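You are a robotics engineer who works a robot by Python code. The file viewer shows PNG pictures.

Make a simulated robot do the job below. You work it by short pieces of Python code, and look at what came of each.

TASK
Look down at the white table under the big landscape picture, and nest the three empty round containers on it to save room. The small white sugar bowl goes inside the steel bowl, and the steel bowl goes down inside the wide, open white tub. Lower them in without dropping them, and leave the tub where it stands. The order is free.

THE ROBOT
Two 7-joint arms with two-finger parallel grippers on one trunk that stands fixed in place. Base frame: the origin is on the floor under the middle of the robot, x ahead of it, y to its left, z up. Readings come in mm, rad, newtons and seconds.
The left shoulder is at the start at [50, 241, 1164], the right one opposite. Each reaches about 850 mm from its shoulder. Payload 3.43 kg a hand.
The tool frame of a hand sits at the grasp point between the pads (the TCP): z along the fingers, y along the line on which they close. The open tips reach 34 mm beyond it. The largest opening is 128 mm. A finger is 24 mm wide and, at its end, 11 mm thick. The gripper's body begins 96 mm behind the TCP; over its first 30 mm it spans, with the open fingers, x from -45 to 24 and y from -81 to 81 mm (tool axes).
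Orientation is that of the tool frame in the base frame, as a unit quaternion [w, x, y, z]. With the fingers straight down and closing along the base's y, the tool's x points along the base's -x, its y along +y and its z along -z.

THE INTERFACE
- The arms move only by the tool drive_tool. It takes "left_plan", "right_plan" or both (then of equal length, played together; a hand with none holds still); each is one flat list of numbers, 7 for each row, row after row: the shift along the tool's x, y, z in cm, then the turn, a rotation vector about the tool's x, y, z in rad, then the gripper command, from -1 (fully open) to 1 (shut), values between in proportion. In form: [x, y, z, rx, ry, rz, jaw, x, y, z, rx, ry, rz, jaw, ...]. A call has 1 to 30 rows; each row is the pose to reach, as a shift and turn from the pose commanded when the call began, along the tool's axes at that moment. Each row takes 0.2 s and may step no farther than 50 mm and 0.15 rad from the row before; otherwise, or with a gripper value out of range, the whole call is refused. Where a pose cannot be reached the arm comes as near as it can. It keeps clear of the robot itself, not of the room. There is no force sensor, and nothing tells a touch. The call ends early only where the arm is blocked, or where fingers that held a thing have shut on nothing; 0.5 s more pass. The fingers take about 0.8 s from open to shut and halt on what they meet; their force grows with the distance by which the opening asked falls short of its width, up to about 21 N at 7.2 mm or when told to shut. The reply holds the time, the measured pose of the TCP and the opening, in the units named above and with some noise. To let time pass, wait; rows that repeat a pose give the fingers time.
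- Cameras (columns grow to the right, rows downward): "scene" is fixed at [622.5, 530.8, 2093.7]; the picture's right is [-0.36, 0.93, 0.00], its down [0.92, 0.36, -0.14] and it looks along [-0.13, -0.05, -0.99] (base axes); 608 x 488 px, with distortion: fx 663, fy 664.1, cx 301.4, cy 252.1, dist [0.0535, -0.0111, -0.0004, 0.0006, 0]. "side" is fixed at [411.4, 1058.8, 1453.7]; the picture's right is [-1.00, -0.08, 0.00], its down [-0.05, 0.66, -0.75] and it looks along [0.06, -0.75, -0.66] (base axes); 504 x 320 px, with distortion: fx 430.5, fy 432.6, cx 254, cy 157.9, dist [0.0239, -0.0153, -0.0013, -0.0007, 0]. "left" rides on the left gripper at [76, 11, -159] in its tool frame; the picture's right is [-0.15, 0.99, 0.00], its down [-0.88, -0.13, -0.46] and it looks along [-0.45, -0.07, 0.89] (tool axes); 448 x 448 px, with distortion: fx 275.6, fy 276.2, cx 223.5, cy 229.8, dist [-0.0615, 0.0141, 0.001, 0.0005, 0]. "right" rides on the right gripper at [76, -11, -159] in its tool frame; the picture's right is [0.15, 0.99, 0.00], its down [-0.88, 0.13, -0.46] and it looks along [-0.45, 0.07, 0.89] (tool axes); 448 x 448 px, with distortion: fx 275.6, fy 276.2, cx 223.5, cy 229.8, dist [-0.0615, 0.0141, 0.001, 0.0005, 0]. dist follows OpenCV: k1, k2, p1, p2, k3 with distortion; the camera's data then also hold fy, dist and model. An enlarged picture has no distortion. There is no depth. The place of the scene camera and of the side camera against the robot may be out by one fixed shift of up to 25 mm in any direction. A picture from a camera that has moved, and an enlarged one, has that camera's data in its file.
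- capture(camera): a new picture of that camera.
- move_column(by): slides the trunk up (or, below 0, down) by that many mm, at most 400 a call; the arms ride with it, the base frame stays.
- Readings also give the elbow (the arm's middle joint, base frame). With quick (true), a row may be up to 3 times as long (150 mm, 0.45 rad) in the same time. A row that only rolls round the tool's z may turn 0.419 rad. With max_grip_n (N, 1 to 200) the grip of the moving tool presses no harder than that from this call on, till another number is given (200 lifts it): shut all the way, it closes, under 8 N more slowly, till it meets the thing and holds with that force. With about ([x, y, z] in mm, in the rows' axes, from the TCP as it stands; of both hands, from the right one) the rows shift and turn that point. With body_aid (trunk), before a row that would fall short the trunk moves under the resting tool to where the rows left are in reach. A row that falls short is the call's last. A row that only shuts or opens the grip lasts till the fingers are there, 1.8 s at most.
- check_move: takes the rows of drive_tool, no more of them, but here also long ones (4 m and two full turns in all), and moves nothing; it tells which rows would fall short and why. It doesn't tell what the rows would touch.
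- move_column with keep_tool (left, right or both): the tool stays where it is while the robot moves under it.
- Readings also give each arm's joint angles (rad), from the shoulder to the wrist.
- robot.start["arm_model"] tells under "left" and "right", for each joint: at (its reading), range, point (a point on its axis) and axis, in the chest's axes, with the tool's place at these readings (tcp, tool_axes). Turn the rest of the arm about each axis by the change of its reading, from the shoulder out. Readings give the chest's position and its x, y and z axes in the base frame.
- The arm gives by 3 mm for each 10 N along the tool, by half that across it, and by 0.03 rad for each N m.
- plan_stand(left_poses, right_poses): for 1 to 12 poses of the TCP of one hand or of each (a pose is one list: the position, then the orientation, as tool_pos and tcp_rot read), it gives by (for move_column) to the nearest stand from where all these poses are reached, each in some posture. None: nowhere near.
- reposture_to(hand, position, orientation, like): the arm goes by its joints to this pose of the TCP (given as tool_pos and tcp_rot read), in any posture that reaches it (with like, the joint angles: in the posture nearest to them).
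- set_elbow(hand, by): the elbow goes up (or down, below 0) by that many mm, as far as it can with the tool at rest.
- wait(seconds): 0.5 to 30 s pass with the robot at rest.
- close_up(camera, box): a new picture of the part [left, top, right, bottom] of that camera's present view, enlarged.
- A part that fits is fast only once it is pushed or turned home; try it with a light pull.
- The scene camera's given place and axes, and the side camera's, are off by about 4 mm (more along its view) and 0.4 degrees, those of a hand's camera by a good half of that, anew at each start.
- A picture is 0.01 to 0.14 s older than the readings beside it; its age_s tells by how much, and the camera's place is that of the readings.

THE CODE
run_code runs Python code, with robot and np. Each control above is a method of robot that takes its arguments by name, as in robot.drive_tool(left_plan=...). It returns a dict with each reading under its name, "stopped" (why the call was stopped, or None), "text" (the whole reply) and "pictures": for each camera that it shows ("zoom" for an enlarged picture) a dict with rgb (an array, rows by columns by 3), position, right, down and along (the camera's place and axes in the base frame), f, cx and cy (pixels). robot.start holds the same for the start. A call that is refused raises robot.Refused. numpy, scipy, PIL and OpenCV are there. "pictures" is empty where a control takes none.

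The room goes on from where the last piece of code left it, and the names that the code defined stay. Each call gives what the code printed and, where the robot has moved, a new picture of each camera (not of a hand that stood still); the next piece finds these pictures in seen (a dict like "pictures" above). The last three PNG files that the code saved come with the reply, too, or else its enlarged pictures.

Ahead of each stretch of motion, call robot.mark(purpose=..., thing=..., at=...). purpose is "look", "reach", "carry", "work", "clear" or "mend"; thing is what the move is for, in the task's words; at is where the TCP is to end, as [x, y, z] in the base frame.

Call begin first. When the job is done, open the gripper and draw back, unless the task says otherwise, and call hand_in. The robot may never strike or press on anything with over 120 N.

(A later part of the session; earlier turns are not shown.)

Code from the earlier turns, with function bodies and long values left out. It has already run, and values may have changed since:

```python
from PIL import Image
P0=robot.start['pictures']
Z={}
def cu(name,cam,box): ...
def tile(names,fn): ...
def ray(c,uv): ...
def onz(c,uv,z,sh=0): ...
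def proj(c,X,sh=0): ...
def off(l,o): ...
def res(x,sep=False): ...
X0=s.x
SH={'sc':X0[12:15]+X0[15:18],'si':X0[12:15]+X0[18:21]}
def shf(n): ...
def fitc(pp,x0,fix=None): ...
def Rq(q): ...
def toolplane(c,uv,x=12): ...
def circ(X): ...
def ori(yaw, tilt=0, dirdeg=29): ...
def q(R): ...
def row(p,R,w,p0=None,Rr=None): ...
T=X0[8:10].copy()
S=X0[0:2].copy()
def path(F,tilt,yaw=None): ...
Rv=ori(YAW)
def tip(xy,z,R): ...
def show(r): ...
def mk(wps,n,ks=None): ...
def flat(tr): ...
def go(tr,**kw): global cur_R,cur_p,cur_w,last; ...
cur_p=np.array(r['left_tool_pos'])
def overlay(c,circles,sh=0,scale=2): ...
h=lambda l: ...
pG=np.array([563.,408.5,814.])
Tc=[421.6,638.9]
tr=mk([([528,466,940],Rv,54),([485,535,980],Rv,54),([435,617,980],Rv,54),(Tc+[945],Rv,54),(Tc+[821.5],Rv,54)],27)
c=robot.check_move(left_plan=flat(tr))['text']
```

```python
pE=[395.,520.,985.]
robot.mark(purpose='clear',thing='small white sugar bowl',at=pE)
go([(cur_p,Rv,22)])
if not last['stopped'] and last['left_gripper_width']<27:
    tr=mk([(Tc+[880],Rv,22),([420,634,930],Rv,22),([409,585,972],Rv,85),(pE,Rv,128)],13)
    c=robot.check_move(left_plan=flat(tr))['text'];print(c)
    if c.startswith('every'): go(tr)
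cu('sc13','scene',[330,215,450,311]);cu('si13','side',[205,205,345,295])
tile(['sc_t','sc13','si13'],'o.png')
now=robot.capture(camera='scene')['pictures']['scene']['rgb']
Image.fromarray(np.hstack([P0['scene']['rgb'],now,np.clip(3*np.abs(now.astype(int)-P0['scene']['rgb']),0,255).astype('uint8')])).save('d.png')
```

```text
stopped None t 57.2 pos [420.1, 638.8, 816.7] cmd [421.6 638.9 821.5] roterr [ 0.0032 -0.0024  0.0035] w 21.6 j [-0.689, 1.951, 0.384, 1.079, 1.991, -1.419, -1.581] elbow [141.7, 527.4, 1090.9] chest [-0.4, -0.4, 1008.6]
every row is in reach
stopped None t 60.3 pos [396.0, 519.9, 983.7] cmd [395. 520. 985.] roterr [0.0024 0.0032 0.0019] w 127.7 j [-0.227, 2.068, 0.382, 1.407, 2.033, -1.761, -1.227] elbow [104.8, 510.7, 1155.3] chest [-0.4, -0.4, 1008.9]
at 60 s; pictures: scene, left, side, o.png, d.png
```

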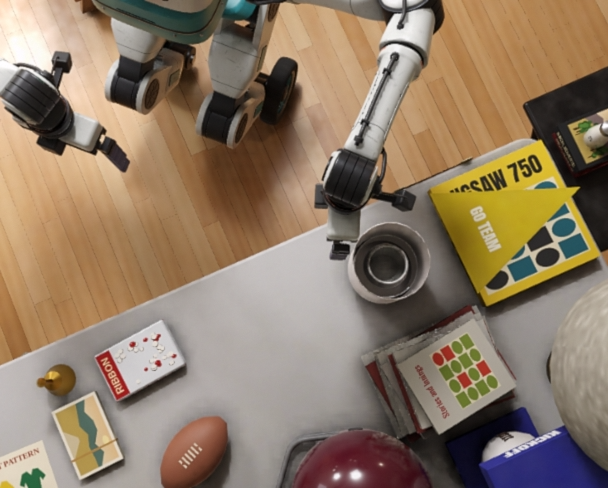

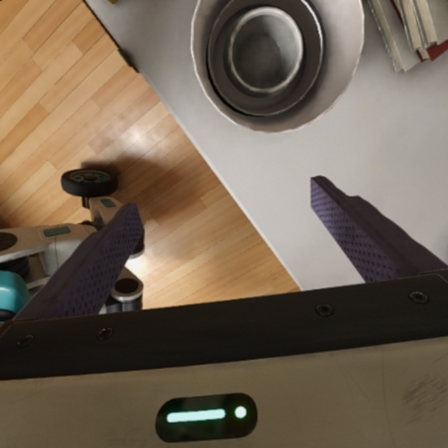

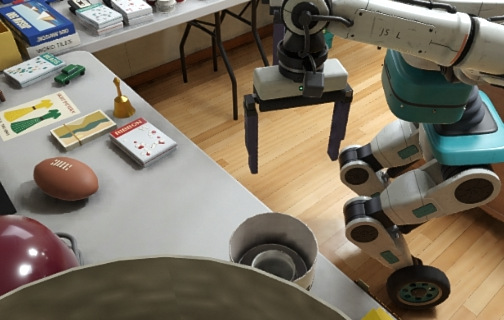

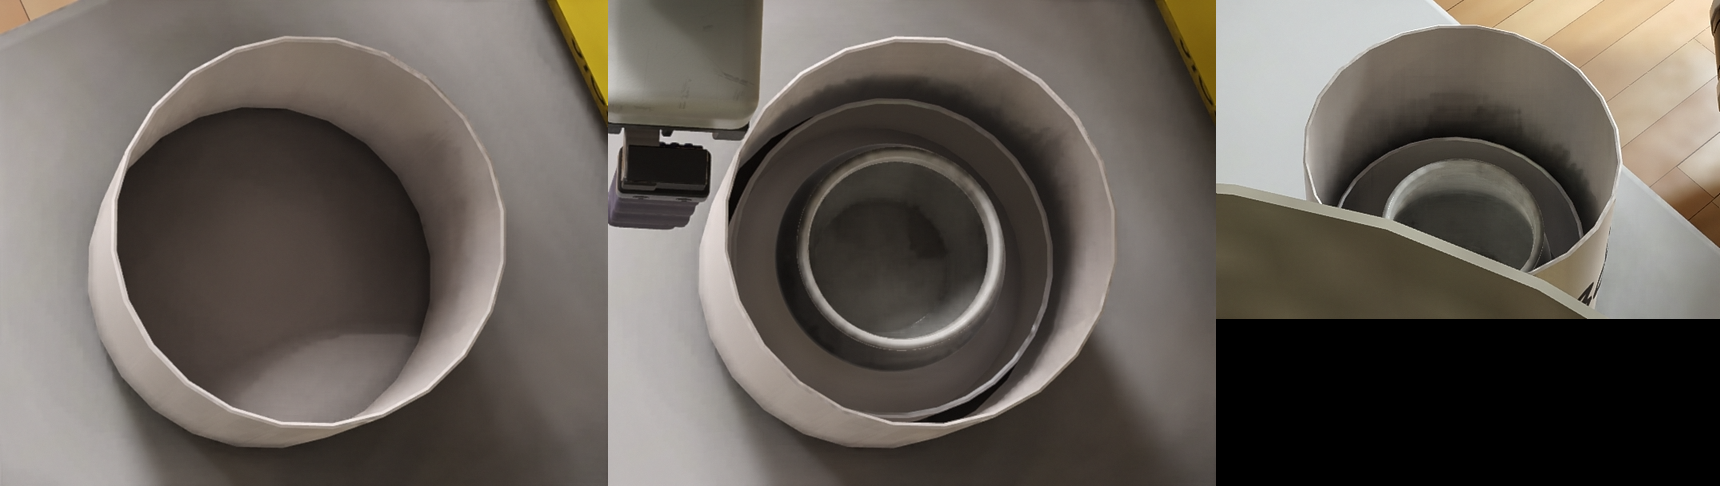

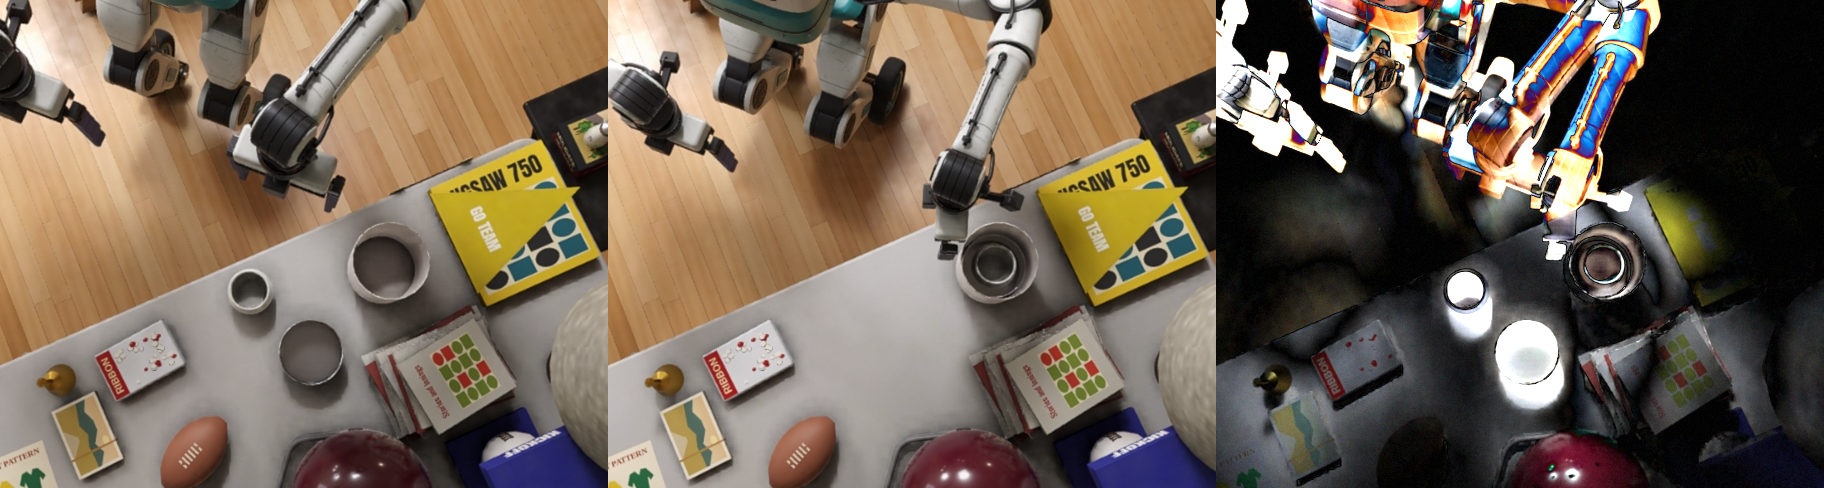

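Request:
hand_in()

```text
Handed in.
```

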